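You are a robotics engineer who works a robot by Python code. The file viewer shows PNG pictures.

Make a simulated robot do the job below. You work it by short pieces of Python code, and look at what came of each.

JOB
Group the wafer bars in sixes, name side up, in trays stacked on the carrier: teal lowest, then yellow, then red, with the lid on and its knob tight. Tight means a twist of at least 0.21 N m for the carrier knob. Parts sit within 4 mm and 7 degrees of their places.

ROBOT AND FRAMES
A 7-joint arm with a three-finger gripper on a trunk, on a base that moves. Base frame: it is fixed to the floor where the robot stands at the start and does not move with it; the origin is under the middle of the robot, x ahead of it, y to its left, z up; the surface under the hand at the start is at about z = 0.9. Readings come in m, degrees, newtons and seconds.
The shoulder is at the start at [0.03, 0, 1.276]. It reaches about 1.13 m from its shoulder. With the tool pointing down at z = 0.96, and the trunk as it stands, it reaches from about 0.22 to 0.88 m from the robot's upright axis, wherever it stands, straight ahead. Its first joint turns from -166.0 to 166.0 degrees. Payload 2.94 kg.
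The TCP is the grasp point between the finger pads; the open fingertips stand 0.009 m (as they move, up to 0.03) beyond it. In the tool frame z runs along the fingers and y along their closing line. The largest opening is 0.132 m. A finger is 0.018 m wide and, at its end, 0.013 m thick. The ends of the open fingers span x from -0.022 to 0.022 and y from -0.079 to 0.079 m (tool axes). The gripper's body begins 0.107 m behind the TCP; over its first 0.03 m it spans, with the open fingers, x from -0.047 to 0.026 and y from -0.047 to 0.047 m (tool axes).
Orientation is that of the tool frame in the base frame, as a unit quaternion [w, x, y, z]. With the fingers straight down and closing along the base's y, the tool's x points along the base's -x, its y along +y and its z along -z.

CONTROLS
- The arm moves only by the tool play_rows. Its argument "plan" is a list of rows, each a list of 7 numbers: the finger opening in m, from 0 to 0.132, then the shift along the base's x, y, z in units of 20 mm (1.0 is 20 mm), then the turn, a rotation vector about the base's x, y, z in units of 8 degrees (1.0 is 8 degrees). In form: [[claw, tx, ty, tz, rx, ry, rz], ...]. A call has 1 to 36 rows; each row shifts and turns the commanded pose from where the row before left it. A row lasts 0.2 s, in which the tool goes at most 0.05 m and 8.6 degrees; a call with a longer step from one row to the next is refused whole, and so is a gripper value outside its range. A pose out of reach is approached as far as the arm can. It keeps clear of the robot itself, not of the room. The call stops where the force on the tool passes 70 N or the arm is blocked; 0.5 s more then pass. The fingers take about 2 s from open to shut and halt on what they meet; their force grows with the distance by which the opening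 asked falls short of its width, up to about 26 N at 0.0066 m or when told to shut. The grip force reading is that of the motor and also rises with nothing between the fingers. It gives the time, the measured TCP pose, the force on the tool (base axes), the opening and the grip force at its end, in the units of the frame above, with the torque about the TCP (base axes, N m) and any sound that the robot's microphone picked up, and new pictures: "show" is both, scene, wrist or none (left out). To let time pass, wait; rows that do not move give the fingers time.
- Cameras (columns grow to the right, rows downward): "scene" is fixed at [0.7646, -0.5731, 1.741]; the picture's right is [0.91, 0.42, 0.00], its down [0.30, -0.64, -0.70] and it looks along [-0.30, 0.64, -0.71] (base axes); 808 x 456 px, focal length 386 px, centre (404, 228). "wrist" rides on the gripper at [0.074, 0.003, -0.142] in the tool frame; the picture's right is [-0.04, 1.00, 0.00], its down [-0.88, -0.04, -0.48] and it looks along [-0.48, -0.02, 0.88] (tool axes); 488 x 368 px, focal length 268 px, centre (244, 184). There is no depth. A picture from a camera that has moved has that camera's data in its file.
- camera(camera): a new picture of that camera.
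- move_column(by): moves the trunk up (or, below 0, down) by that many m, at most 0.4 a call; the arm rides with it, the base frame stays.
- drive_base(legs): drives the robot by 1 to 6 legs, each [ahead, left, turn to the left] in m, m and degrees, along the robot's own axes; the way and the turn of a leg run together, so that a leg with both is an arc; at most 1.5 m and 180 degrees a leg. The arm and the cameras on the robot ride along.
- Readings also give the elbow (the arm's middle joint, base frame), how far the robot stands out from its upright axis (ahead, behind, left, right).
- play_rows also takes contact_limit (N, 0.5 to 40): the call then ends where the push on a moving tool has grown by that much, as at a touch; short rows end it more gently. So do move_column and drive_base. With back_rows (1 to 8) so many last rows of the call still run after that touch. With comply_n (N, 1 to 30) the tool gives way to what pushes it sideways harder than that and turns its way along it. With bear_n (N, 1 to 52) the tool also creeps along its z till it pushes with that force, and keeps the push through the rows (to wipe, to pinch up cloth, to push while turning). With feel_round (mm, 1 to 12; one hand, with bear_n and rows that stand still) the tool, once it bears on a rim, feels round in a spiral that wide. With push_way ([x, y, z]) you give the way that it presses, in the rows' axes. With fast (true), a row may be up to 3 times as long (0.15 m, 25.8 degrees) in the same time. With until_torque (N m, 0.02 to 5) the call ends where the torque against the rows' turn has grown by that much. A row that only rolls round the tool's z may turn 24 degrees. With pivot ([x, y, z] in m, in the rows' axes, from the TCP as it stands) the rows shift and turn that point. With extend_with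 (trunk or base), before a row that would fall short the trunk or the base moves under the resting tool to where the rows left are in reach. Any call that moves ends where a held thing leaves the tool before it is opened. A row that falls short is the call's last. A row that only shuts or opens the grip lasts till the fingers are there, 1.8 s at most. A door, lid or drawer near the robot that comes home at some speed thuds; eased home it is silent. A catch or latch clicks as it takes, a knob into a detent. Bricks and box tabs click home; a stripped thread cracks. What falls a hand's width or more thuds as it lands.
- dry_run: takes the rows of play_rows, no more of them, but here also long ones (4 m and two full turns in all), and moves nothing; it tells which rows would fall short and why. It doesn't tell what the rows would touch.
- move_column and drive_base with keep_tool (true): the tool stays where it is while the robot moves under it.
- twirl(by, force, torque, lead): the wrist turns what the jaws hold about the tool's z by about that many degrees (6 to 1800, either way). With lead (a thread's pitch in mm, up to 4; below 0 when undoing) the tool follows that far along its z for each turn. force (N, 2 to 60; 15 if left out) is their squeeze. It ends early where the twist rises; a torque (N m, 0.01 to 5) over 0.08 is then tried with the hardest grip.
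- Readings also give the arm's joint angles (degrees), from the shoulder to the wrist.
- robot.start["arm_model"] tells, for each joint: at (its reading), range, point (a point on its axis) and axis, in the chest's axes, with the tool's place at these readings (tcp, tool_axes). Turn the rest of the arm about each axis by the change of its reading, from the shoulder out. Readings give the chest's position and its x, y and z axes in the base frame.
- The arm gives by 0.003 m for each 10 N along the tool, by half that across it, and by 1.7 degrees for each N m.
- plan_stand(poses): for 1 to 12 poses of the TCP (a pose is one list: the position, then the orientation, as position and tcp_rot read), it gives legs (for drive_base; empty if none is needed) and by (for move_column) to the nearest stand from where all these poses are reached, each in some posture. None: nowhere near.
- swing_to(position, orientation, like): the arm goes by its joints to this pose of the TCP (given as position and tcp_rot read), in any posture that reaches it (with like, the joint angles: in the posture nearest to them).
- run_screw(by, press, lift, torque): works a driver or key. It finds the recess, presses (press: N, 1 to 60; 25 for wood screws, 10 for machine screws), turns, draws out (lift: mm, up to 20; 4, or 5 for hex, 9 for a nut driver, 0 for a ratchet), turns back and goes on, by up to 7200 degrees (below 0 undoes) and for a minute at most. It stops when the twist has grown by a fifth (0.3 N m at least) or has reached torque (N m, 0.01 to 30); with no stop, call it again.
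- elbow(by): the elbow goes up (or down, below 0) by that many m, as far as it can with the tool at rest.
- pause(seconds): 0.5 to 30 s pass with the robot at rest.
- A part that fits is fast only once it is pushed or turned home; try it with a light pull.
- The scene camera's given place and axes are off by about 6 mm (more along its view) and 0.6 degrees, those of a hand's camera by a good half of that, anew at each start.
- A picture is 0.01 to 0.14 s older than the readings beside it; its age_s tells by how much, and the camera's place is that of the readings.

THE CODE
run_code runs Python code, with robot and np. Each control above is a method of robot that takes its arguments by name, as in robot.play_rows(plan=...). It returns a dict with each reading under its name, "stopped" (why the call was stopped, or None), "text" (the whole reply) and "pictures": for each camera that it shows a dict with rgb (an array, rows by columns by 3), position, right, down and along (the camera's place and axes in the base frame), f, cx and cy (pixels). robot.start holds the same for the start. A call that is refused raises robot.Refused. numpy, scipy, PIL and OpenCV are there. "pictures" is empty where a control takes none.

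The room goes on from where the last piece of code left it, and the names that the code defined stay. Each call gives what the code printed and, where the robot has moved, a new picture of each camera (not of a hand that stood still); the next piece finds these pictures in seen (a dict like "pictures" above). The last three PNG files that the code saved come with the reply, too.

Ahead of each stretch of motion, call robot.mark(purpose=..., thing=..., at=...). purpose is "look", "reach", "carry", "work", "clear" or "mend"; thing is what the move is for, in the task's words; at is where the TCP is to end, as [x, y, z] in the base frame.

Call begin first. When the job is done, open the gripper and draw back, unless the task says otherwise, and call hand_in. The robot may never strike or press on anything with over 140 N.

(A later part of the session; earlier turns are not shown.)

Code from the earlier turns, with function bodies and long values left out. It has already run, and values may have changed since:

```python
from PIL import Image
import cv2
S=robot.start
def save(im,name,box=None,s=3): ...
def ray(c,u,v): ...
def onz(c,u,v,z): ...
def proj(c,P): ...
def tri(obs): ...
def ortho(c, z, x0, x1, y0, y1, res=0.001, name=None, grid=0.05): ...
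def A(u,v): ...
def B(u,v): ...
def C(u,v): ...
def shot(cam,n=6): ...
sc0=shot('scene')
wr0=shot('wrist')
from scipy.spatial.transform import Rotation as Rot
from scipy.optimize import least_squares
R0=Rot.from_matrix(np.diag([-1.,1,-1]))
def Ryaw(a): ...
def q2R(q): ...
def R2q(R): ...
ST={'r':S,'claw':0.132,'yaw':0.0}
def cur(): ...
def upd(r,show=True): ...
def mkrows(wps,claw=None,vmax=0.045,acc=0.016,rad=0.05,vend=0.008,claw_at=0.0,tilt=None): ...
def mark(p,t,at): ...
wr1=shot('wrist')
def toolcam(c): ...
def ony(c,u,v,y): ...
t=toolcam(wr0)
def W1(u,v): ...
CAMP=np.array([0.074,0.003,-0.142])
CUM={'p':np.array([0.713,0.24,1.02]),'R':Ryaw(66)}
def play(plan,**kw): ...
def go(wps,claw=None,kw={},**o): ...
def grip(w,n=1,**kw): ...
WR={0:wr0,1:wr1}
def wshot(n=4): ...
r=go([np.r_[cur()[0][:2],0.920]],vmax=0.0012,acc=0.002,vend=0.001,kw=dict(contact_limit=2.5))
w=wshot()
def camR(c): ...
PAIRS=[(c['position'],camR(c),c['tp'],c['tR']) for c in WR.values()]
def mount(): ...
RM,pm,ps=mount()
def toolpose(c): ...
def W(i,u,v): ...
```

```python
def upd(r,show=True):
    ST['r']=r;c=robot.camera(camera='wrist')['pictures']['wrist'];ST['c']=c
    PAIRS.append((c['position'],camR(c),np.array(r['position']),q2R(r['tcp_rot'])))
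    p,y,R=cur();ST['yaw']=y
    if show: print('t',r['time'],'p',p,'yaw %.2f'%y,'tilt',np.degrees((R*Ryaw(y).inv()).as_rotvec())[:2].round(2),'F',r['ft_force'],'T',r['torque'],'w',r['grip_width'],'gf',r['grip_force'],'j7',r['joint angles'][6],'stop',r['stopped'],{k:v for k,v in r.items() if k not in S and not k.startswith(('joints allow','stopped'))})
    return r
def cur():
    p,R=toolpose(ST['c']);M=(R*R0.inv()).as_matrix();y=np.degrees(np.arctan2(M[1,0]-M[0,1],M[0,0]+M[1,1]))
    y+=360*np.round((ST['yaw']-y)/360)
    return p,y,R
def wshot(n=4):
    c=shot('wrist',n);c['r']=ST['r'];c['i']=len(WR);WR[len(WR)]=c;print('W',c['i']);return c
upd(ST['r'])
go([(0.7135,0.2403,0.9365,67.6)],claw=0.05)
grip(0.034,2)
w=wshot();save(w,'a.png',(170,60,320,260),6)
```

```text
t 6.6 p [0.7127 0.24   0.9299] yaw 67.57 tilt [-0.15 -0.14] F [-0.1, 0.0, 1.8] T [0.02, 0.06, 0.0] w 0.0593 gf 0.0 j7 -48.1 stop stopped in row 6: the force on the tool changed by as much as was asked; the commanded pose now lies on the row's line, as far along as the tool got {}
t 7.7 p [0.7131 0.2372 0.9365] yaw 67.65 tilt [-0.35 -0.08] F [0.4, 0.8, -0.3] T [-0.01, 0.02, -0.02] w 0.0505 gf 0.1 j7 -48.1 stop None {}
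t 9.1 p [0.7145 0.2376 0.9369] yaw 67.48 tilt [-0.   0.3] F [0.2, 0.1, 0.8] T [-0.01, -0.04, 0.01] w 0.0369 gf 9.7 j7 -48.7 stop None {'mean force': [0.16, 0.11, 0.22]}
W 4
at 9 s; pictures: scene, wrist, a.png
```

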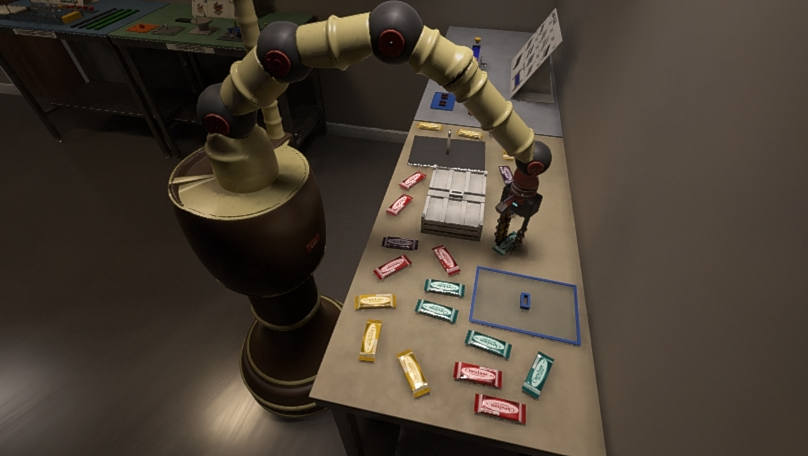

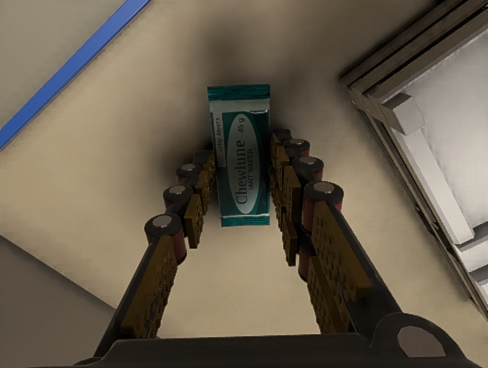

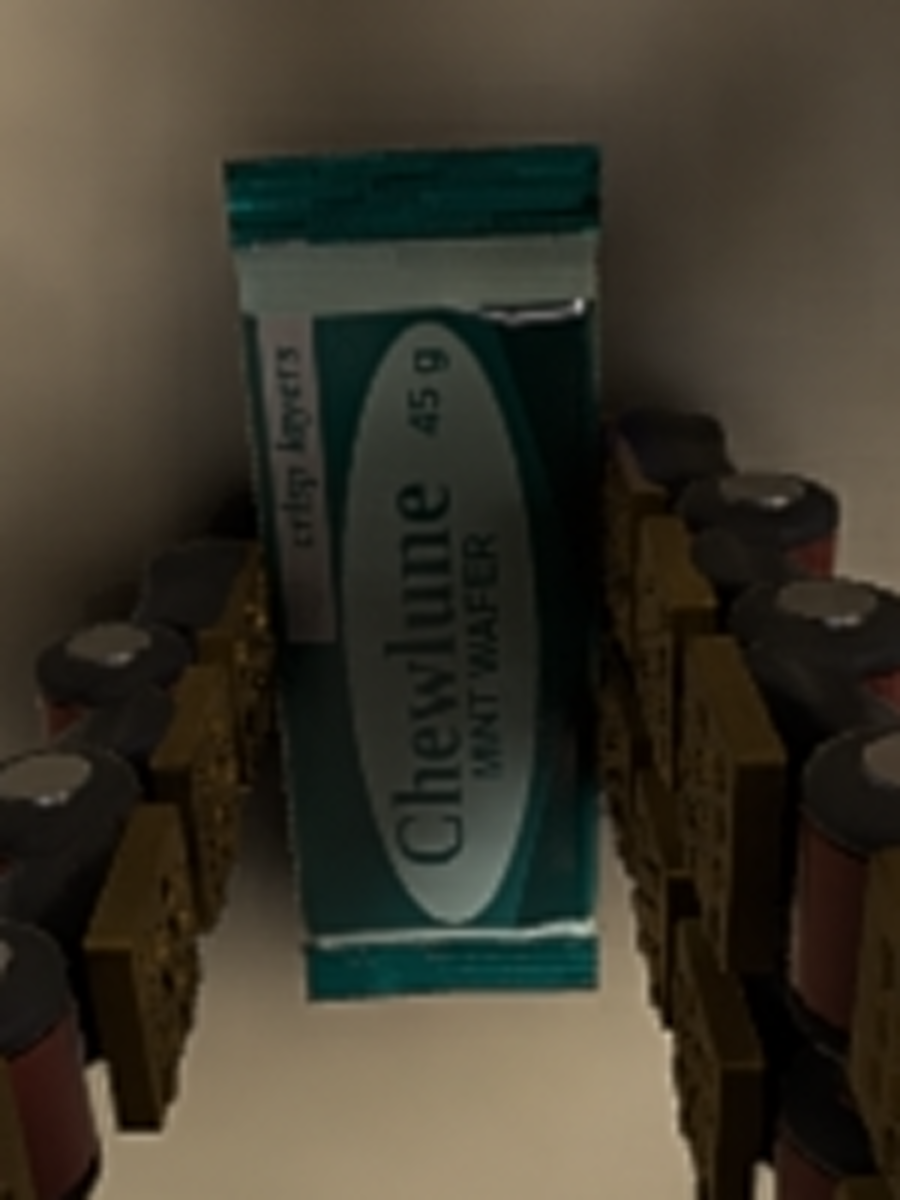

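```python
dp=CUM['p']-WR[3]['cum'];dR=CUM['R']*WR[3]['cumR'].inv()
WR[3]['cum']=np.r_[WR[2]['cum'][:2],0.9297];WR[3]['cumR']=Rot.from_rotvec(np.radians([-0.08,-0.01,0]))*WR[2]['cumR']
CUM['p']=WR[3]['cum']+dp;CUM['R']=dR*WR[3]['cumR']
WR[4]['cum']=CUM['p'].copy();WR[4]['cumR']=CUM['R']
# history: (cam p, cam R, tcp p, tcp R, cum p, cum R, epoch)
H=[PAIRS[i]+(WR[j]['cum'],WR[j]['cumR'],e) for i,j,e in[(0,0,0),(1,1,0),(2,2,0),(3,3,1),(5,4,1),(6,4,1)]]
ST['ep']=1;ST['epxy']=0
def resid(h):
    cp,cR,tp,tR,up,uR,e=h
    return np.r_[(cp-uR.apply(CAMP)-up)*1e3,np.degrees((cR*RM.inv()*uR.inv()).as_rotvec())],np.r_[(tp-up)*1e3,np.degrees((tR*uR.inv()).as_rotvec())]
for h in H:print(*[x.round(2) for x in resid(h)])
def offs(ep=None,n=12):
    ep=ST['ep'] if ep is None else ep
    A=np.array([np.mean(resid(h),0) for h in H if h[6]>=ST['epxy']][-n:]).mean(0)
    A[2]=np.array([np.mean(resid(h),0)[2] for h in H if h[6]==ep][-n:]).mean()
    return A
def cur():
    o=offs();p=CUM['p']+o[:3]/1e3;R=Rot.from_rotvec(np.radians(o[3:]))*CUM['R']
    M=(R*R0.inv()).as_matrix();y=np.degrees(np.arctan2(M[1,0]-M[0,1],M[0,0]+M[1,1]))
    y+=360*np.round((ST['yaw']-y)/360)
    return p,y,R
def play(plan,**kw):
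    r=robot.play_rows(plan=plan,**kw)
    for x in plan:
        CUM['p']=CUM['p']+np.array(x[1:4])*0.02;CUM['R']=Rot.from_rotvec(np.radians(np.array(x[4:7])*8))*CUM['R']
    if r['stopped'] or any(k in kw for k in('comply_n','bear_n')):
        ST['ep']+=1;a=np.abs(np.array(plan))
        if a[:,[1,2,4,5,6]].max()<1e-6 and not any(k in kw for k in('comply_n','feel_round')): CUM['p'][2]=r['position'][2]
        else: resync(r)
    return r
def resync(r):
    ST['ep']+=1;ST['epxy']=ST['ep'];CUM['p']=np.array(r['position']);CUM['R']=q2R(r['tcp_rot'])
def upd(r,show=True):
    ST['r']=r;c=robot.camera(camera='wrist')['pictures']['wrist'];ST['c']=c
    H.append((c['position'],camR(c),np.array(r['position']),q2R(r['tcp_rot']),CUM['p'].copy(),CUM['R'],ST['ep']))
    p,y,R=cur();ST['yaw']=y
    if show: print('t',r['time'],'p',p,'yaw %.2f'%y,'res',(np.mean(resid(H[-1]),0)-offs()).round(1),'F',r.get('mean force',r['ft_force']),'T',r['torque'],'w',r['grip_width'],'gf',r['grip_force'],'j7',r['joint angles'][6],'stop',r['stopped'],{k:v for k,v in r.items() if k not in S and not k.startswith(('joints allow','stopped','mean force'))})
    return r
def wshot(n=4):
    c=shot('wrist',n);c['r']=ST['r'];c['i']=len(WR);WR[len(WR)]=c;c['cum']=CUM['p'].copy();c['cumR']=CUM['R'];c['ep']=ST['ep'];c['h']=len(H)-1;print('W',c['i']);return c
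for i,h in zip(range(5),(0,1,2,3,5)):WR[i]['h']=h;WR[i]['ep']=H[h][6]
def T0(u,v,z):return onz(wr0,200+u/7,40+v/7,z)
cs=[T0(76,450,.9665),T0(1238,100,.9665),T0(303,1098,.9665)];print(cs,(cs[1]+cs[2])/2,np.linalg.norm(cs[1]-cs[0]),np.linalg.norm(cs[2]-cs[0]),np.degrees(np.arctan2(*(cs[1]-cs[0])[1::-1])),np.degrees(np.arctan2(*(cs[2]-cs[0])[1::-1])))
TC=(cs[1]+cs[2])[:2]/2;TA=103.3
def uv(a):return np.array([np.cos(np.radians(a)),np.sin(np.radians(a))])
def tc(P):return (np.array([(P[:2]-TC)@uv(TA),(P[:2]-TC)@uv(TA-90)])*1e3).round(1)
print('boss',[tc(T0(*p,.9665)) for p in[(645,589),(737,566),(770,732),(684,753),(677,608),(718,598),(741,717),(702,727)]])
for L in [[(160,472),(545,352),(735,298),(1150,170)],[(162,657),(590,535),(760,485),(1228,353)],[(182,710),(600,588),(775,541),(1228,415)],[(230,858),(634,750),(803,703),(1240,588)],[(247,904),(640,797),(815,752),(1245,643)],[(292,1040),(672,940),(835,898),(1060,840)]]:print([tc(T0(*p,.953)) for p in L])
```

```text
[-0.99  1.17 -0.54  0.07 -0.    0.07] [0. 0. 0. 0. 0. 0.]
[ 0.24  0.78  0.4   0.13  0.11 -0.18] [ 0.6   1.6  -1.3   0.13  0.22 -0.08]
[-0.05  0.26 -1.02  0.22  0.26  0.02] [-1.6   1.7  -0.1   0.38  0.26 -0.01]
[-0.53  1.46  0.19  0.05  0.09 -0.01] [-1.1  -0.4  -0.1  -0.08  0.04 -0.01]
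[-1.05 -0.77  0.59 -0.3   0.01  0.03] [ 0.66  0.07 -0.9  -0.24 -0.1  -0.04]
[ 1.05 -1.17  0.79  0.05  0.39 -0.14] [ 0.86 -0.13 -0.8   0.08  0.25  0.05]
[array([0.4658, 0.1749, 0.9665]), array([0.4053, 0.4224, 0.9665]), array([0.6378, 0.2185, 0.9665])] [0.5216 0.3204 0.9665] 0.2547359248857279 0.17744354598468484 103.73839846661946 14.2153429175182
boss [array([-11.6, -21.8]), array([  9.9, -21.3]), array([10.9, 21. ]), array([-10.1,  20.6]), array([ -5.2, -15.3]), array([  4.4, -15.1]), array([ 4.7, 15.3]), array([-4.7, 15.2])]
[array([-113.9,  -75.4]), array([-21.8, -77.2]), array([ 21.6, -77. ]), array([112.6, -78.6])]
[array([-127.1,  -32.8]), array([-20.4, -33.8]), array([ 20.3, -34.5]), array([127.1, -35.1])]
[array([-126.5,  -18.6]), array([-20.6, -20.6]), array([ 21.6, -20.5]), array([126.4, -21.1])]
[array([-126.7,   22.9]), array([-20.7,  22.1]), array([21.9, 21.3]), array([127.3,  21. ])]
[array([-126.2,   36.6]), array([-21.6,  35. ]), array([22.9, 34.9]), array([127.9,  35.3])]
[array([-126.1,   79. ]), array([-21.2,  77.1]), array([22. , 76.5]), array([79.9, 75.8])]
at 9 s; pictures: none, as the robot has not moved
```

```python
TA=103.9
def pocket(i,j): return TC+uv(TA)*0.073*i+uv(TA-90)*0.056*j
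P=pocket(-1,1);p,y,_=cur()
mark('carry','teal wafer bar',np.r_[P,0.984])
go([np.r_[p[:2],1.035,y],np.r_[P,1.035,TA],np.r_[P,1.012,TA]],rad=[0.04,0.02])
w=wshot();save(w,'a.png')
```

```text
t 11.6 p [0.5933 0.2629 1.0123] yaw 103.87 res [-0.8 -0.6  0.8 -0.2  0.1 -0.2] F [0.2, -0.3, -0.6] T [0.04, 0.03, 0.05] w 0.0369 gf 9.4 j7 -78.8 stop None {}
W 5
at 12 s; pictures: scene, wrist, a.png
```

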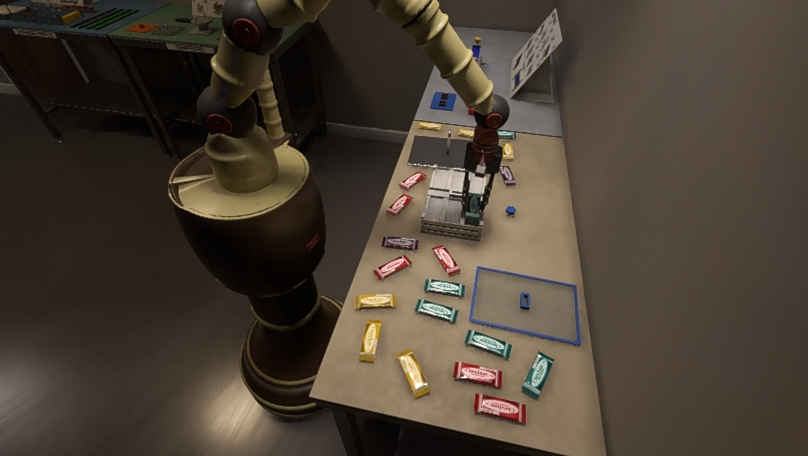

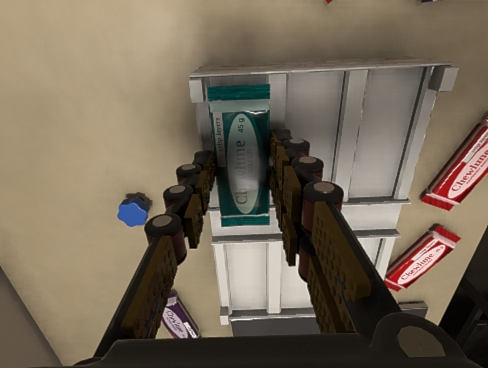

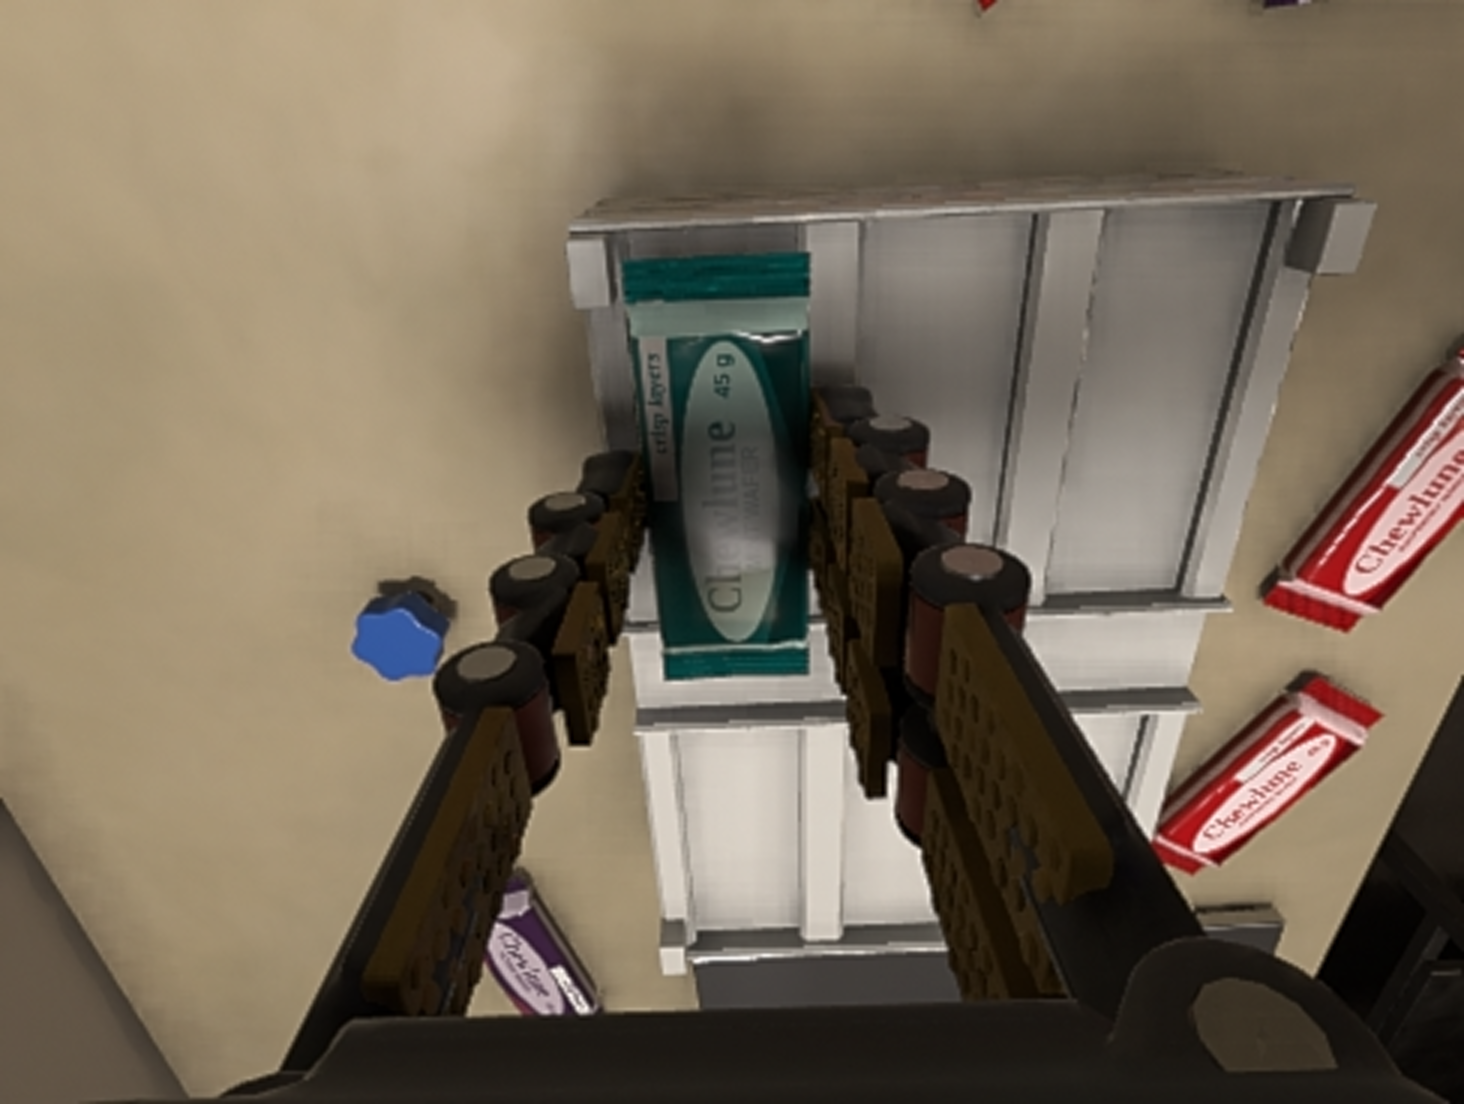

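```python
def tiles(items,name,half=12,s=14,cols=4):
    # items: (cam,u,v): magnified crops with a cross at (u,v)
    ims=[]
    for k,(c,u,v) in enumerate(items):
        n=2*half*s;g=(np.arange(n)+0.5)/s-half
        U,V=np.meshgrid(u+g-0.5,v+g-0.5)
        im=cv2.remap(c['rgb'],U.astype(np.float32),V.astype(np.float32),cv2.INTER_CUBIC)
        im=np.clip(im*(235./max(np.percentile(im,99),40)),0,255).astype(np.uint8)
        m=n//2
        for d in(-1,1):
            cv2.line(im,(m+d*4,m),(m+d*s,m),(255,0,0),1);cv2.line(im,(m,m+d*4),(m,m+d*s),(255,0,0),1)
        cv2.putText(im,str(k),(3,16),0,0.6,(0,255,0),2);im[-1]=0;im[:,-1]=0;ims.append(im)
    while len(ims)%cols:ims.append(ims[0]*0)
    Image.fromarray(np.vstack([np.hstack(ims[i:i+cols]) for i in range(0,len(ims),cols)])).save(name)
save(WR[5],'a.png',(180,50,300,120),10);save(WR[5],'b.png',(320,50,488,300),5);save(WR[5],'c.png',(190,195,300,338),8)
```

```text
at 12 s; pictures: a.png, b.png, c.png
```

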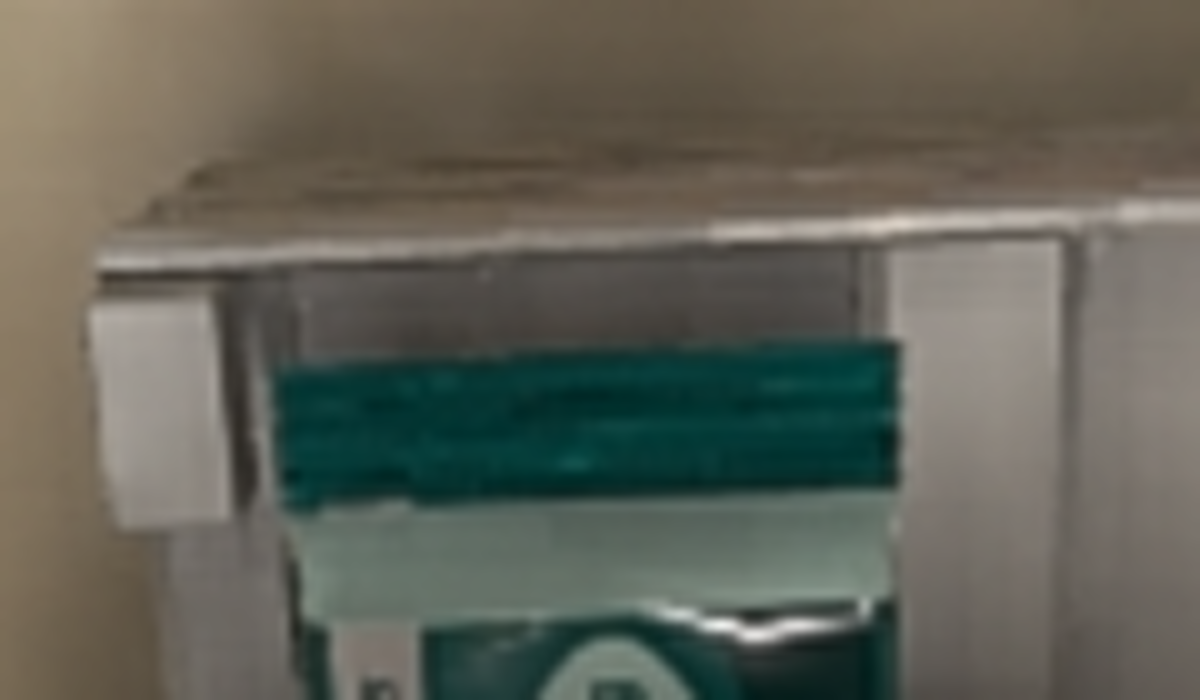

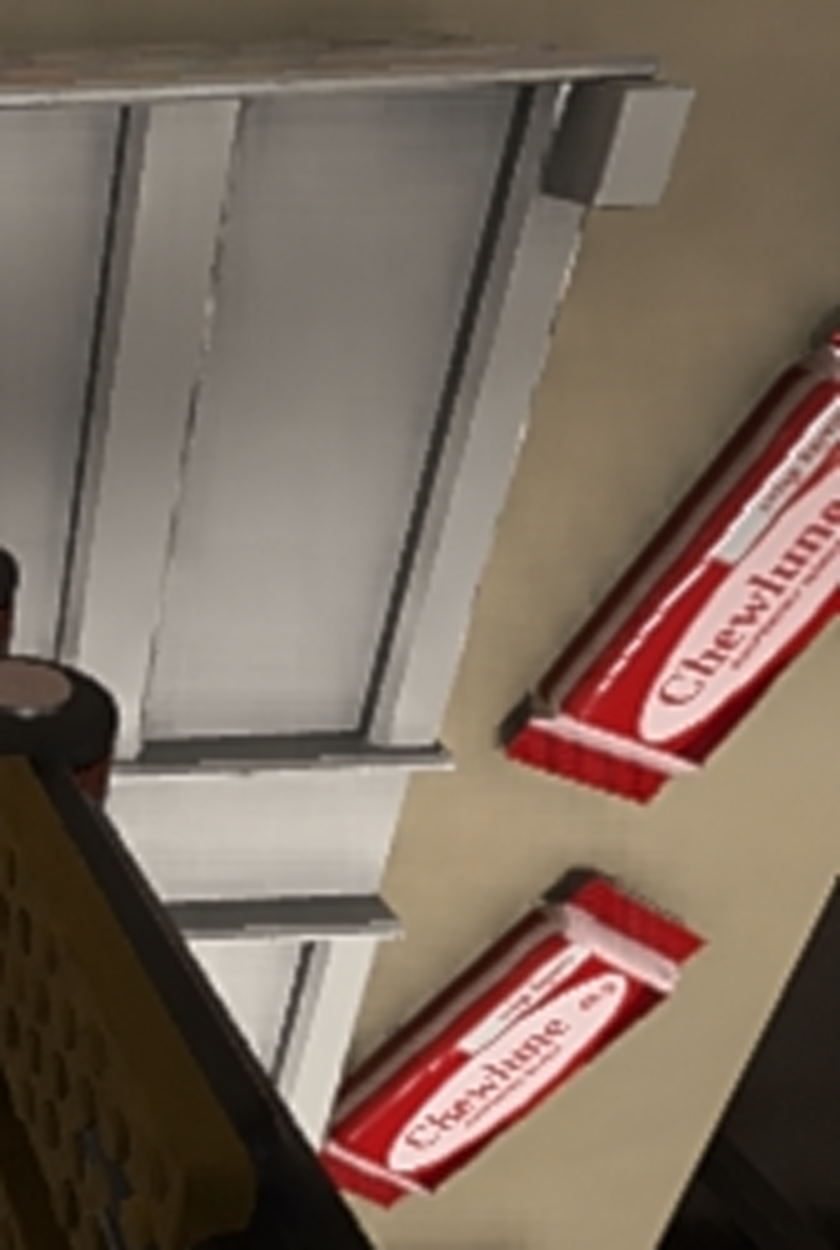

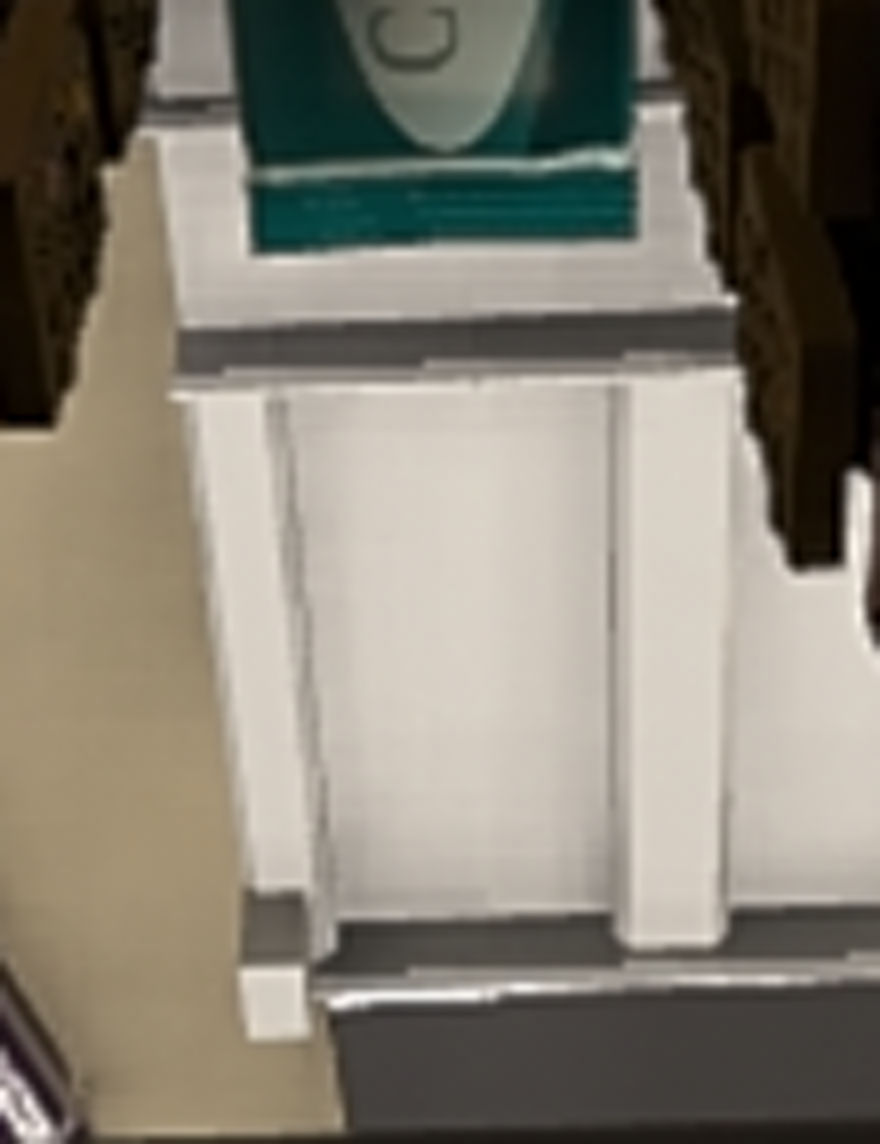

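```python
def cr(x0,y0,s):return lambda u,v:(x0+u/s,y0+v/s)
OBS=[]  # (view, key, u, v, sigma)
def ob(i,key,p,s=0.35):OBS.append((i,key,p[0],p[1],s))
def post(i,T,sa,sb,f,ps,s=0.35):
    for (ia,ib),p in zip([(0,0),(0,1),(1,0),(1,1)],ps):
        if p:ob(i,(T,'post',sa,sb,ia,ib),f(*p),s)
a5,b5,c5=cr(180,50,10),cr(320,50,5),cr(190,195,8);a1,b1=cr(296,0,7),cr(360,120,7);a0,b0=cr(200,40,7),cr(200,160,10);f3=cr(0,0,3)
post(5,'T0',-1,1,a5,[(87,303),(215,295),(114,532),(235,524)]);post(5,'T0',-1,-1,b5,[(696,87),(626,88),(661,206),(593,205)]);post(5,'T0',1,1,c5,[(248,1041),(310,1038),(238,966),(307,963)])
post(1,'T0',-1,1,a1,[(220,520),(295,462),(297,632),(372,585)]);post(1,'T0',1,1,b1,[(695,1100),(753,1073),(656,1040),(715,1012)])
post(3,'T0',-1,1,cr(330,0,5),[(335,570),(440,498),(405,705),(505,640)])
post(0,'T0',-1,1,b0,[(433,372),(413,330),(510,348),(492,308)]);post(0,'T0',-1,-1,a0,[(76,450),(93,488),(146,432),(157,470)]);post(0,'T0',1,-1,a0,[(1238,100),(1240,148),(1165,124),(1171,168)])
for i,sa,sb,p in[(5,-1,-1,b5(455,768)),(5,1,-1,b5(405,935)),(5,1,1,c5(170,398)),(1,1,1,b1(352,598)),(1,-1,1,b1(222,405)),(0,-1,1,b0(997,208)),(0,1,1,b0(1197,158))]:ob(i,('T0','wall',sa,sb),p,0.6)
for i,sb,p in[(5,-1,b5(379,895)),(5,1,c5(180,330)),(1,1,b1(308,550))]:ob(i,('T0','strip',1,sb),p,0.5)
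ob(5,('T0','floor',-1,0,-1,-1),b5(359,733),.5);ob(5,('T0','floor',1,1,1,-1),c5(612,912),.5);ob(1,('T0','floor',-1,0,1,-1),a1(1038,940),.5)
ob(5,('T0','div',1,1,1,1),c5(632,948),.5);ob(5,('T0','div',1,1,1,-1),c5(718,946),.5);ob(1,('T0','div',-1,0,1,1),a1(1088,945),.5);ob(1,('T0','div',-1,0,1,-1),a1(1197,880),.5)
for k,ps in(('boss',[(645,589),(737,566),(770,732),(684,753)]),('slot',[(677,608),(718,598),(741,717),(702,727)])):
    for sg,p in zip([(-1,-1),(1,-1),(1,1),(-1,1)],ps):ob(0,('T0',k)+sg,a0(*p))
ob(1,('T0','boss',-1,1),b1(866,124))
for n,d in dict(b1a={1:(648,206),2:(624,256),3:(624,264),0:(688,636)},b1b={1:(779,195),2:(816,248),3:(821,256),0:(707,594)},b1c={1:(791,519),2:(812,674),3:(817,691),0:(837,634)},b1d={1:(684,527),2:(666,681),3:(667,696),0:(818,674)},lid2={1:(98,459),0:(687,833)},knob={0:(945,611),5:(398,643)}).items():
    for i,p in d.items():ob(i,n,f3(*p),0.5)
for n,p,q in[('r1a',(864,131),(503,752)),('r1b',(876,48),(648,806)),('r2b',(1134,26),(386,1208))]:ob(0,n,f3(*p),.6);ob(5,n,b5(*q),.6)
TP=dict(La=127.4,Lb=88.5,pl=14.5,pw=8.5,aw=18.5,hw=9.5,ast=17.,hf=19.,a0=19.5,a1=126.5,pitch=56.,hp=20.,dw=6.,hd=13.,ba=10.5,bb=21.,sa=4.8,sb=15.2,hb=0.)
def traypt(k,t):
    n=k[1]
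    if n=='post':return (k[2]*(t['La']-k[4]*t['pl']),k[3]*(t['Lb']-k[5]*t['pw']),0)
    if n=='wall':return (k[2]*t['aw'],k[3]*t['Lb'],-t['hw'])
    if n=='strip':return (k[2]*t['ast'],k[3]*t['Lb'],-t['hf'])
    if n=='floor':return (k[2]*t['a1' if k[3] else 'a0'],k[4]*t['pitch']+k[5]*t['hp'],-t['hf'])
    if n=='div':return (k[2]*t['a1' if k[3] else 'a0'],k[4]*t['pitch']/2+k[5]*t['dw'],-t['hd'])
    if n=='boss':return (k[2]*t['ba'],k[3]*t['bb'],-t['hb'])
    if n=='slot':return (k[2]*t['sa'],k[3]*t['sb'],-t['hb'])
    if n=='box':return (k[3]*t[k[2]+'a'],k[4]*t[k[2]+'b'],t[k[5]] if k[5] else 0)
POSE={'T0':np.array([521.6,320.4,966.5,103.9])}
def topt(P,abz):return np.r_[P[:2]+uv(P[3])*abz[0]+uv(P[3]-90)*abz[1],P[2]+abz[2]]/1e3
CAL={'m':np.zeros(8),'s':np.zeros(8)};DV={};FREE={}
def viewpose(c):
    h=c['h'];ep=H[h][6];seg=max([e for e in SEG if e<=ep]);nx=min([e for e in SEG if e>ep]+[1e9])
    I=[j for j in range(len(H)) if seg<=H[j][6]<nx];I=sorted(I,key=lambda j:abs(j-h))[:20]
    o=np.mean([np.mean(resid(H[j]),0) for j in I],0);o[2]=np.mean([np.mean(resid(H[j]),0)[2] for j in I if H[j][6]==ep])
    return c['cum']+o[:3]/1e3,Rot.from_rotvec(np.radians(o[3:]))*c['cumR']
SEG=[0]
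def mkcam(p,R,m=None,rgb=None):
    m=CAL['m'] if m is None else m
    M=(R*RM*Rot.from_rotvec(np.radians(m[3:6]))).as_matrix()
    return dict(position=p+R.apply(CAMP+m[:3]/1e3),right=M[:,0],down=M[:,1],along=M[:,2],f=268.3*(1+m[6]/100),cx=244.,cy=184.,k=m[7]/100,rgb=rgb)
def scam(m=None,rgb=None):
    m=CAL['s'] if m is None else m
    M=(camR(sc0)*Rot.from_rotvec(np.radians(m[3:6]))).as_matrix()
    return dict(position=sc0['position']+m[:3]/1e3,right=M[:,0],down=M[:,1],along=M[:,2],f=386.3*(1+m[6]/100),cx=404.,cy=228.,k=m[7]/100,rgb=sc0['rgb'] if rgb is None else rgb)
def proj(c,P):
    P=np.asarray(P,float)-np.array(c['position']);w=P@np.array(c['along'])
    x=(P@np.array(c['right']))/w;y=(P@np.array(c['down']))/w;g=1+c.get('k',0)*(x*x+y*y)
    return np.stack([c['cx']+c['f']*x*g,c['cy']+c['f']*y*g],-1)
def ray(c,u,v):
    x=(u-c['cx'])/c['f'];y=(v-c['cy'])/c['f'];g=1
    for _ in range(5):g=1+c.get('k',0)*(x*x+y*y)/g/g
    d=np.array(c['along'])+np.array(c['right'])*x/g+np.array(c['down'])*y/g
    return np.array(c['position']),d/np.linalg.norm(d)
def V(i,adj=False):
    p,R=viewpose(WR[i]);d=DV.get(i,np.zeros(6))*adj
    return mkcam(p+d[:3]/1e3,Rot.from_rotvec(np.radians(d[3:]))*R,rgb=WR[i]['rgb'])
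TP0=dict(TP)
def BA(sf=0.01,sk=0.01,verbose=True):
    views=sorted({o[0] for o in OBS if o[0]!='s'});VP={i:viewpose(WR[i]) for i in views}
    fr=sorted({o[1] for o in OBS if isinstance(o[1],str)});ps=sorted({o[1][0] for o in OBS if not isinstance(o[1],str)});tk=list(TP)
    for n in fr:
        if n not in FREE:FREE[n]=tri([(scam() if o[0]=='s' else V(o[0]),o[2],o[3]) for o in OBS if o[1]==n])[0]*1e3
    x0=np.r_[CAL['m'],CAL['s'],[TP[k] for k in tk],np.ravel([POSE[k] for k in ps]),np.ravel([DV.get(i,np.zeros(6)) for i in views]),np.ravel([FREE[n] for n in fr])]
    def un(x):
        a,b,c,d,e,f=np.split(x,np.cumsum([8,8,len(tk),4*len(ps),6*len(views)]))
        return a,b,dict(zip(tk,c)),dict(zip(ps,d.reshape(-1,4))),dict(zip(views,e.reshape(-1,6))),dict(zip(fr,f.reshape(-1,3)))
    def F(x):
        m,s,t,P,dv,f=un(x);cams={i:mkcam(VP[i][0]+dv[i][:3]/1e3,Rot.from_rotvec(np.radians(dv[i][3:]))*VP[i][1],m) for i in views};cams['s']=scam(s)
        r=[(proj(cams[i],f[k]/1e3 if isinstance(k,str) else topt(P[k[0]],traypt(k,t)))-(u,v))/sg for i,k,u,v,sg in OBS]
        return np.r_[np.ravel(r),m/[2.5,2.5,2.5,.3,.3,.3,sf,sk],s/[7,7,7,.6,.6,.6,sf,sk],np.ravel([dv[i]/[.4,.4,.4,.08,.08,.08] for i in views]),[(t[k]-TP0[k])/10 for k in tk]]
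    so=least_squares(F,x0,loss='soft_l1',f_scale=2,max_nfev=30);m,s,t,P,dv,f=un(so.x)
    sd=un(np.sqrt(np.diag(np.linalg.pinv(so.jac.T@so.jac))))
    CAL['m']=m;CAL['s']=s;TP.update(t);POSE.update(P);DV.update(dv);FREE.update(f)
    print('cost',so.cost,'n',len(OBS),'\nmount',m.round(2),'sd',sd[0].round(2),'\nscene',s.round(2))
    for k in ps:print(k,P[k].round(2),sd[3][k].round(2))
    if verbose:
        print({k:round(float(v),1) for k,v in t.items()});print({k:v.round(1).tolist() for k,v in f.items()});print({k:v.round(2).tolist() for k,v in dv.items()})
        for o,r in zip(OBS,so.fun[:2*len(OBS)].reshape(-1,2)):
            if np.linalg.norm(r)>3:print(o[:2],(r*o[4]).round(1))
BA(2,5,False);BA()
```

```text
cost 55.878639342986574 n 88 
mount [0.86 1.3  0.02 0.05 0.28 0.41 0.71 0.3 ] sd [1.01 0.72 2.5  0.11 0.11 0.2  0.5  0.32] 
scene [ 0. -0. -0.  0.  0. -0.  0.  0.]
T0 [521.79 322.2  965.87 103.54] [0.69 0.66 2.59 0.21]
cost 57.27671515240611 n 88 
mount [-0.15  1.39  0.03  0.12  0.27  0.3   0.    0.  ] sd [0.7  0.71 2.5  0.09 0.1  0.19 0.01 0.01] 
scene [ 0. -0.  0.  0. -0.  0.  0. -0.]
T0 [521.1  322.63 966.48 103.69] [0.53 0.54 2.56 0.19]
{'La': 127.0, 'Lb': 87.9, 'pl': 14.5, 'pw': 8.6, 'aw': 18.5, 'hw': 7.1, 'ast': 17.0, 'hf': 17.1, 'a0': 20.0, 'a1': 126.7, 'pitch': 56.1, 'hp': 20.0, 'dw': 6.1, 'hd': 11.3, 'ba': 10.7, 'bb': 20.8, 'sa': 4.8, 'sb': 15.2, 'hb': -0.1}
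{'b1a': [709.3, 185.5, 906.9], 'b1b': [674.0, 200.3, 907.1], 'b1c': [714.0, 296.0, 908.6], 'b1d': [749.3, 282.0, 908.2], 'knob': [687.3, 368.9, 922.8], 'lid2': [922.2, 170.7, 896.6], 'r1a': [386.5, 304.0, 906.9], 'r1b': [349.0, 309.8, 908.3], 'r2b': [345.2, 442.1, 906.7]}
{0: [0.0, -0.04, 0.02, -0.04, -0.05, 0.13], 1: [0.49, 0.7, 0.22, 0.04, -0.01, -0.02], 2: [-0.28, 0.17, 0.22, 0.01, 0.0, 0.01], 3: [-0.22, -0.9, -0.2, -0.01, 0.03, 0.01], 5: [0.05, -0.06, -0.26, -0.1, 0.0, -0.16]}
(1, ('T0', 'post', -1, 1, 1, 0)) [-0.2  1.1]
at 12 s; pictures: none, as the robot has not moved
```

```python
from scipy.ndimage import map_coordinates
from scipy.optimize import minimize
def samp(c,P,img=None):
    q=proj(c,P)-0.5;img=c['rgb'].astype(np.float32) if img is None else img
    return np.stack([map_coordinates(img[...,k],[q[...,1],q[...,0]],order=1,mode='nearest') for k in range(img.shape[2])],-1)
BL,BW=0.052,0.019
def fitbar(c,x,y,a,z=0.9075,rng=0.005,arng=4,col='teal',free=False):
    im=cv2.GaussianBlur(c['rgb'].astype(np.float32),(0,0),0.5);R_,G_,B_=[im[...,k]+3 for k in range(3)]
    f={'teal':(G_-R_)/(G_+R_),'red':(R_-G_)/(G_+R_),'yellow':(G_-B_)/(G_+B_)}[col][...,None]
    pts=[];ns=[]
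    for s in(-1,1):
        for t in np.linspace(-.016,.016,12):pts.append((s*BL,t));ns.append((s,0))
        for q in(-1,1):
            for t in np.linspace(.0435,.0505,6):pts.append((s*t,q*BW));ns.append((0,q))
    pts=np.array(pts);ns=np.array(ns,float);d=1.2*np.linalg.norm(np.array([x,y,z])-c['position'])/c['f']
    def sc(v):
        v=np.atleast_2d(v);an=np.radians(v[:,2]);e=np.stack([np.cos(an),np.sin(an)],1)[:,None];n=np.stack([-np.sin(an),np.cos(an)],1)[:,None]
        def at(p):
            Q=v[:,None,:2]/1e3+p[None,:,:1]*e+p[None,:,1:]*n
            zz=np.full(Q.shape[:2]+(1,),z)+(v[:,3,None,None]/1e3 if v.shape[1]>3 else 0)
            return samp(c,np.concatenate([Q,zz],-1),f)[...,0]
        return (at(pts-ns*d)-at(pts+ns*d)+at(pts-ns*d/2)-at(pts+ns*d/2)).mean(1)/2
    g=np.arange(-rng,rng+1e-6,0.001)*1e3;G=np.stack(np.meshgrid(g+x*1e3,g+y*1e3,np.arange(-arng,arng+.1,1.)+a),-1).reshape(-1,3)
    v=G[np.argmax(sc(G))]
    if free:v=np.r_[v,0]
    so=minimize(lambda v:-sc(v)[0],v,method='Nelder-Mead',options=dict(initial_simplex=np.vstack([v,v+np.eye(len(v))*0.7]),xatol=0.02,fatol=1e-5));v=so.x
    return np.r_[v[:2]/1e3,v[2],z+(v[3]/1e3 if free else 0),-so.fun]
def barview(c,b,res=0.00025):
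    A_,B_=np.meshgrid(np.arange(-.07,.07,res),np.arange(-.04,.04,res),indexing='ij')
    Q=b[:2]+A_[...,None]*uv(b[2])+B_[...,None]*uv(b[2]+90);o=samp(c,np.concatenate([Q,np.full(A_.shape+(1,),b[3])],-1))
    o=np.clip(o*230/np.percentile(o,98),0,255).astype(np.uint8).copy()
    for s in(-1,1):
        for t in(-1,1):
            p=np.array([(t*BW+.04)/res,(s*BL+.07)/res]).round().astype(int)
            cv2.line(o,tuple(p.tolist()),(int(p[0]-t*20),int(p[1])),(255,0,255),1);cv2.line(o,tuple(p.tolist()),(int(p[0]),int(p[1]-s*20)),(255,0,255),1)
    return o
def inhand(i,col,dz=0.029):
    p,R=viewpose(WR[i]);c=V(i);M=(R*R0.inv()).as_matrix();y=np.degrees(np.arctan2(M[1,0],M[0,0]))
    b=fitbar(c,p[0],p[1],y,p[2]-dz,col=col)
    return np.r_[(b[:2]-p[:2])@uv(y),(b[:2]-p[:2])@uv(y+90),b[2]-y],barview(c,b)
ims=[]
for i in range(5):
    b=fitbar(V(i),0.712,0.241,67.5);print(i,b,fitbar(V(i),0.712,0.241,67.5,free=True));ims.append(barview(V(i),b))
o,im=inhand(5,'teal');print(o,inhand(4,'teal')[0])
Image.fromarray(np.hstack(ims[:3]+[im])).save('a.png')
```

```text
0 [ 0.7118  0.241  67.68    0.9075  0.1788] [ 0.7225  0.2411 67.5924  0.8913  0.2101]
1 [ 0.7112  0.24   67.2015  0.9075  0.3232] [ 0.7113  0.2406 67.257   0.9041  0.37  ]
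2 [ 0.7116  0.2411 67.8644  0.9075  0.3086] [ 0.7123  0.2415 67.5542  0.9047  0.3755]
3 [ 0.7117  0.2422 67.6856  0.9075  0.37  ] [ 0.7119  0.2423 67.6101  0.907   0.3741]
4 [ 0.7138  0.2422 67.7865  0.9075  0.3747] [ 0.714   0.2424 67.5827  0.9066  0.3851]
[0.0028 0.0013 0.2917] [0.0029 0.0013 0.2313]
at 12 s; pictures: a.png
```

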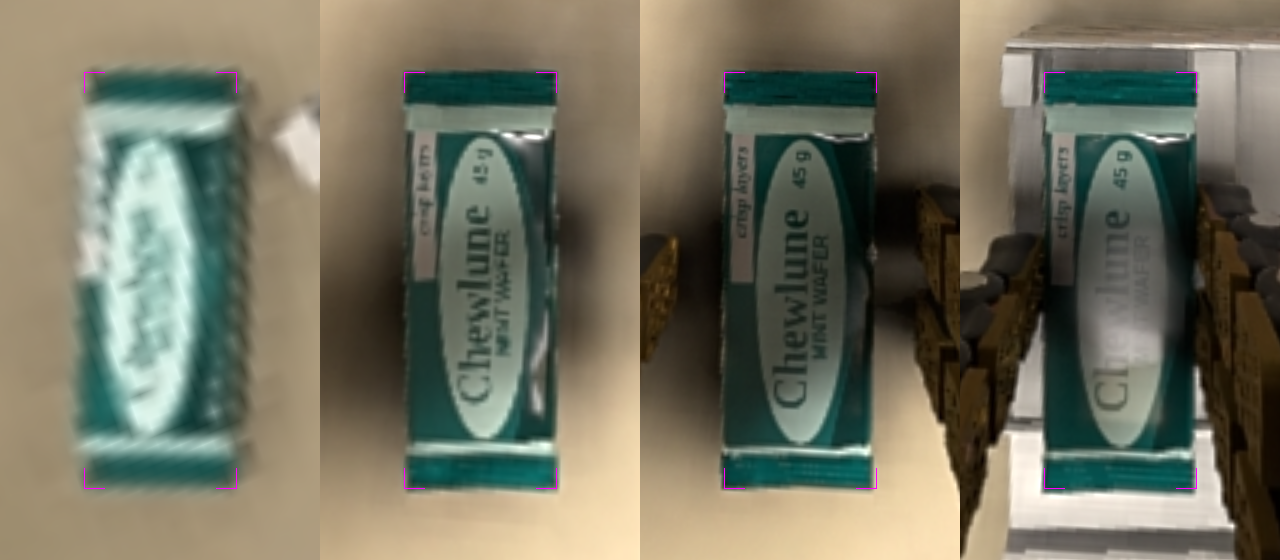

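```python
import re
BL=0.0517
def play(plan,**kw):
    r=robot.play_rows(plan=plan,**kw);n=len(plan)
    m=re.search(r'stopped in row (\d+)',r['stopped'] or '')
    if m:n=int(m.group(1))
    for x in plan[:n]:
        CUM['p']=CUM['p']+np.array(x[1:4])*0.02;CUM['R']=Rot.from_rotvec(np.radians(np.array(x[4:7])*8))*CUM['R']
    if r['stopped'] or any(k in kw for k in('comply_n','bear_n')):
        ST['ep']+=1;a=np.abs(np.array(plan[max(0,n-3):n]))
        if a[:,[1,2]].max()<0.005 and a[:,4:].max()<0.005 and not any(k in kw for k in('comply_n','feel_round')): CUM['p'][2]=r['position'][2]
        else: resync(r)
    return r
def resync(r):
    ST['ep']+=1;ST['epxy']=ST['ep'];SEG.append(ST['ep']);CUM['p']=np.array(r['position']);CUM['R']=q2R(r['tcp_rot'])
def pocket(T,i,j):return topt(POSE[T],(73.3*i,56*j,-17.1))
def placepose(T,i,j,o,yaw):
    P=pocket(T,i,j);a=POSE[T][3];a+=180*np.round((yaw-a)/180);y=a-o[2]
    return np.r_[P[:2]-uv(y)*o[0]-uv(y+90)*o[1],P[2]+0.036,y]
G=placepose('T0',-1,1,o,104);print(G)
go([G+[0,0,0.018,0],G],rad=0.005,vmax=0.005,vend=0.002,acc=0.002,kw=dict(contact_limit=4))
w=wshot();save(w,'a.png',(150,40,350,270),5)
```

```text
[  0.5948   0.2622   0.9854 103.3939]
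t 13.6 p [0.5946 0.2622 0.9856] yaw 103.44 res [-1.2 -0.4  0.8 -0.2  0.1  0.3] F [0.7, -0.5, -0.1] T [0.02, -0.01, 0.0] w 0.0369 gf 10.0 j7 -78.8 stop None {}
W 6
at 14 s; pictures: scene, wrist, a.png
```

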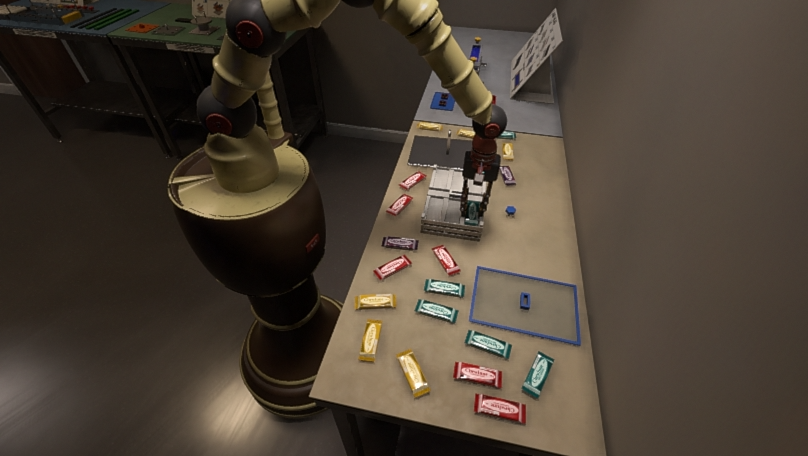

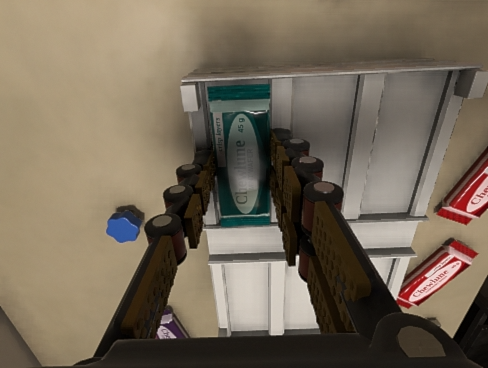

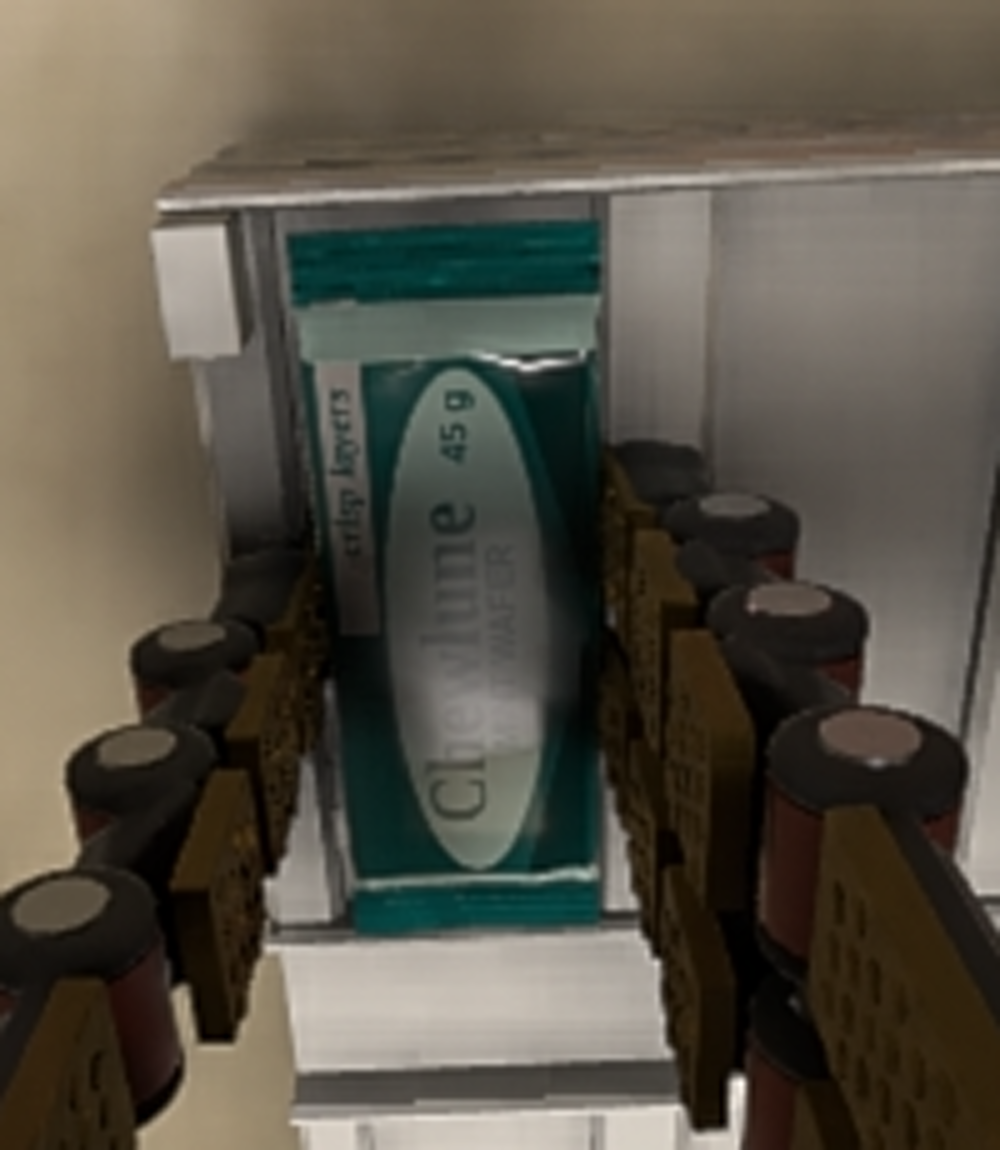

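```python
a6=cr(150,40,5)
post(6,'T0',-1,1,a6,[(151,227),(228,222),(170,360),(241,355)])
ob(6,('T0','wall',1,1),a6(290,1123),.6);ob(6,('T0','strip',1,1),a6(297,1074),.5)
c=V(6)
keys=[('T0','post',-1,1,0,0),('T0','post',-1,1,1,1),('T0','post',-1,-1,0,1),('T0','post',-1,-1,1,1),('T0','wall',1,1),('T0','wall',-1,-1),('T0','wall',1,-1),('T0','strip',1,-1),('T0','floor',-1,0,-1,-1),('T0','floor',-1,0,0,-1),('T0','strip',1,1),('T0','div',1,1,1,1)]
tiles([(c,*proj(c,topt(POSE['T0'],traypt(k,TP)))) for k in keys],'a.png')
def tcoord(T,P):
    Q=POSE[T];d=P[:2]*1e3-Q[:2];return np.array([d@uv(Q[3]),d@uv(Q[3]-90)]).round(1)
p=cur()[0];b=fitbar(c,p[0],p[1],103.5,p[2]-0.029,free=True);print(b,tcoord('T0',b));b=fitbar(c,p[0],p[1],103.5,p[2]-0.029);print(b,tcoord('T0',b))
print(tcoord('T0',onz(c,*a6(450,201),0.9594)),tcoord('T0',onz(c,*a6(450,187),0.9594)),tcoord('T0',onz(c,*a6(450,228),0.9566)),tcoord('T0',onz(c,*a6(480,928),0.9566)))
save(c,'b.png',(195,205,285,245),14)
```

```text
[  0.593    0.2643 103.2365   0.9575   0.3601] [-73.7  56. ]
[  0.593    0.2645 103.348    0.9566   0.3539] [-73.5  56.1]
[-128.9   54.6] [-130.4   54.6] [-125.4   54.9] [-20.5  55.9]
at 14 s; pictures: a.png, b.png
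```

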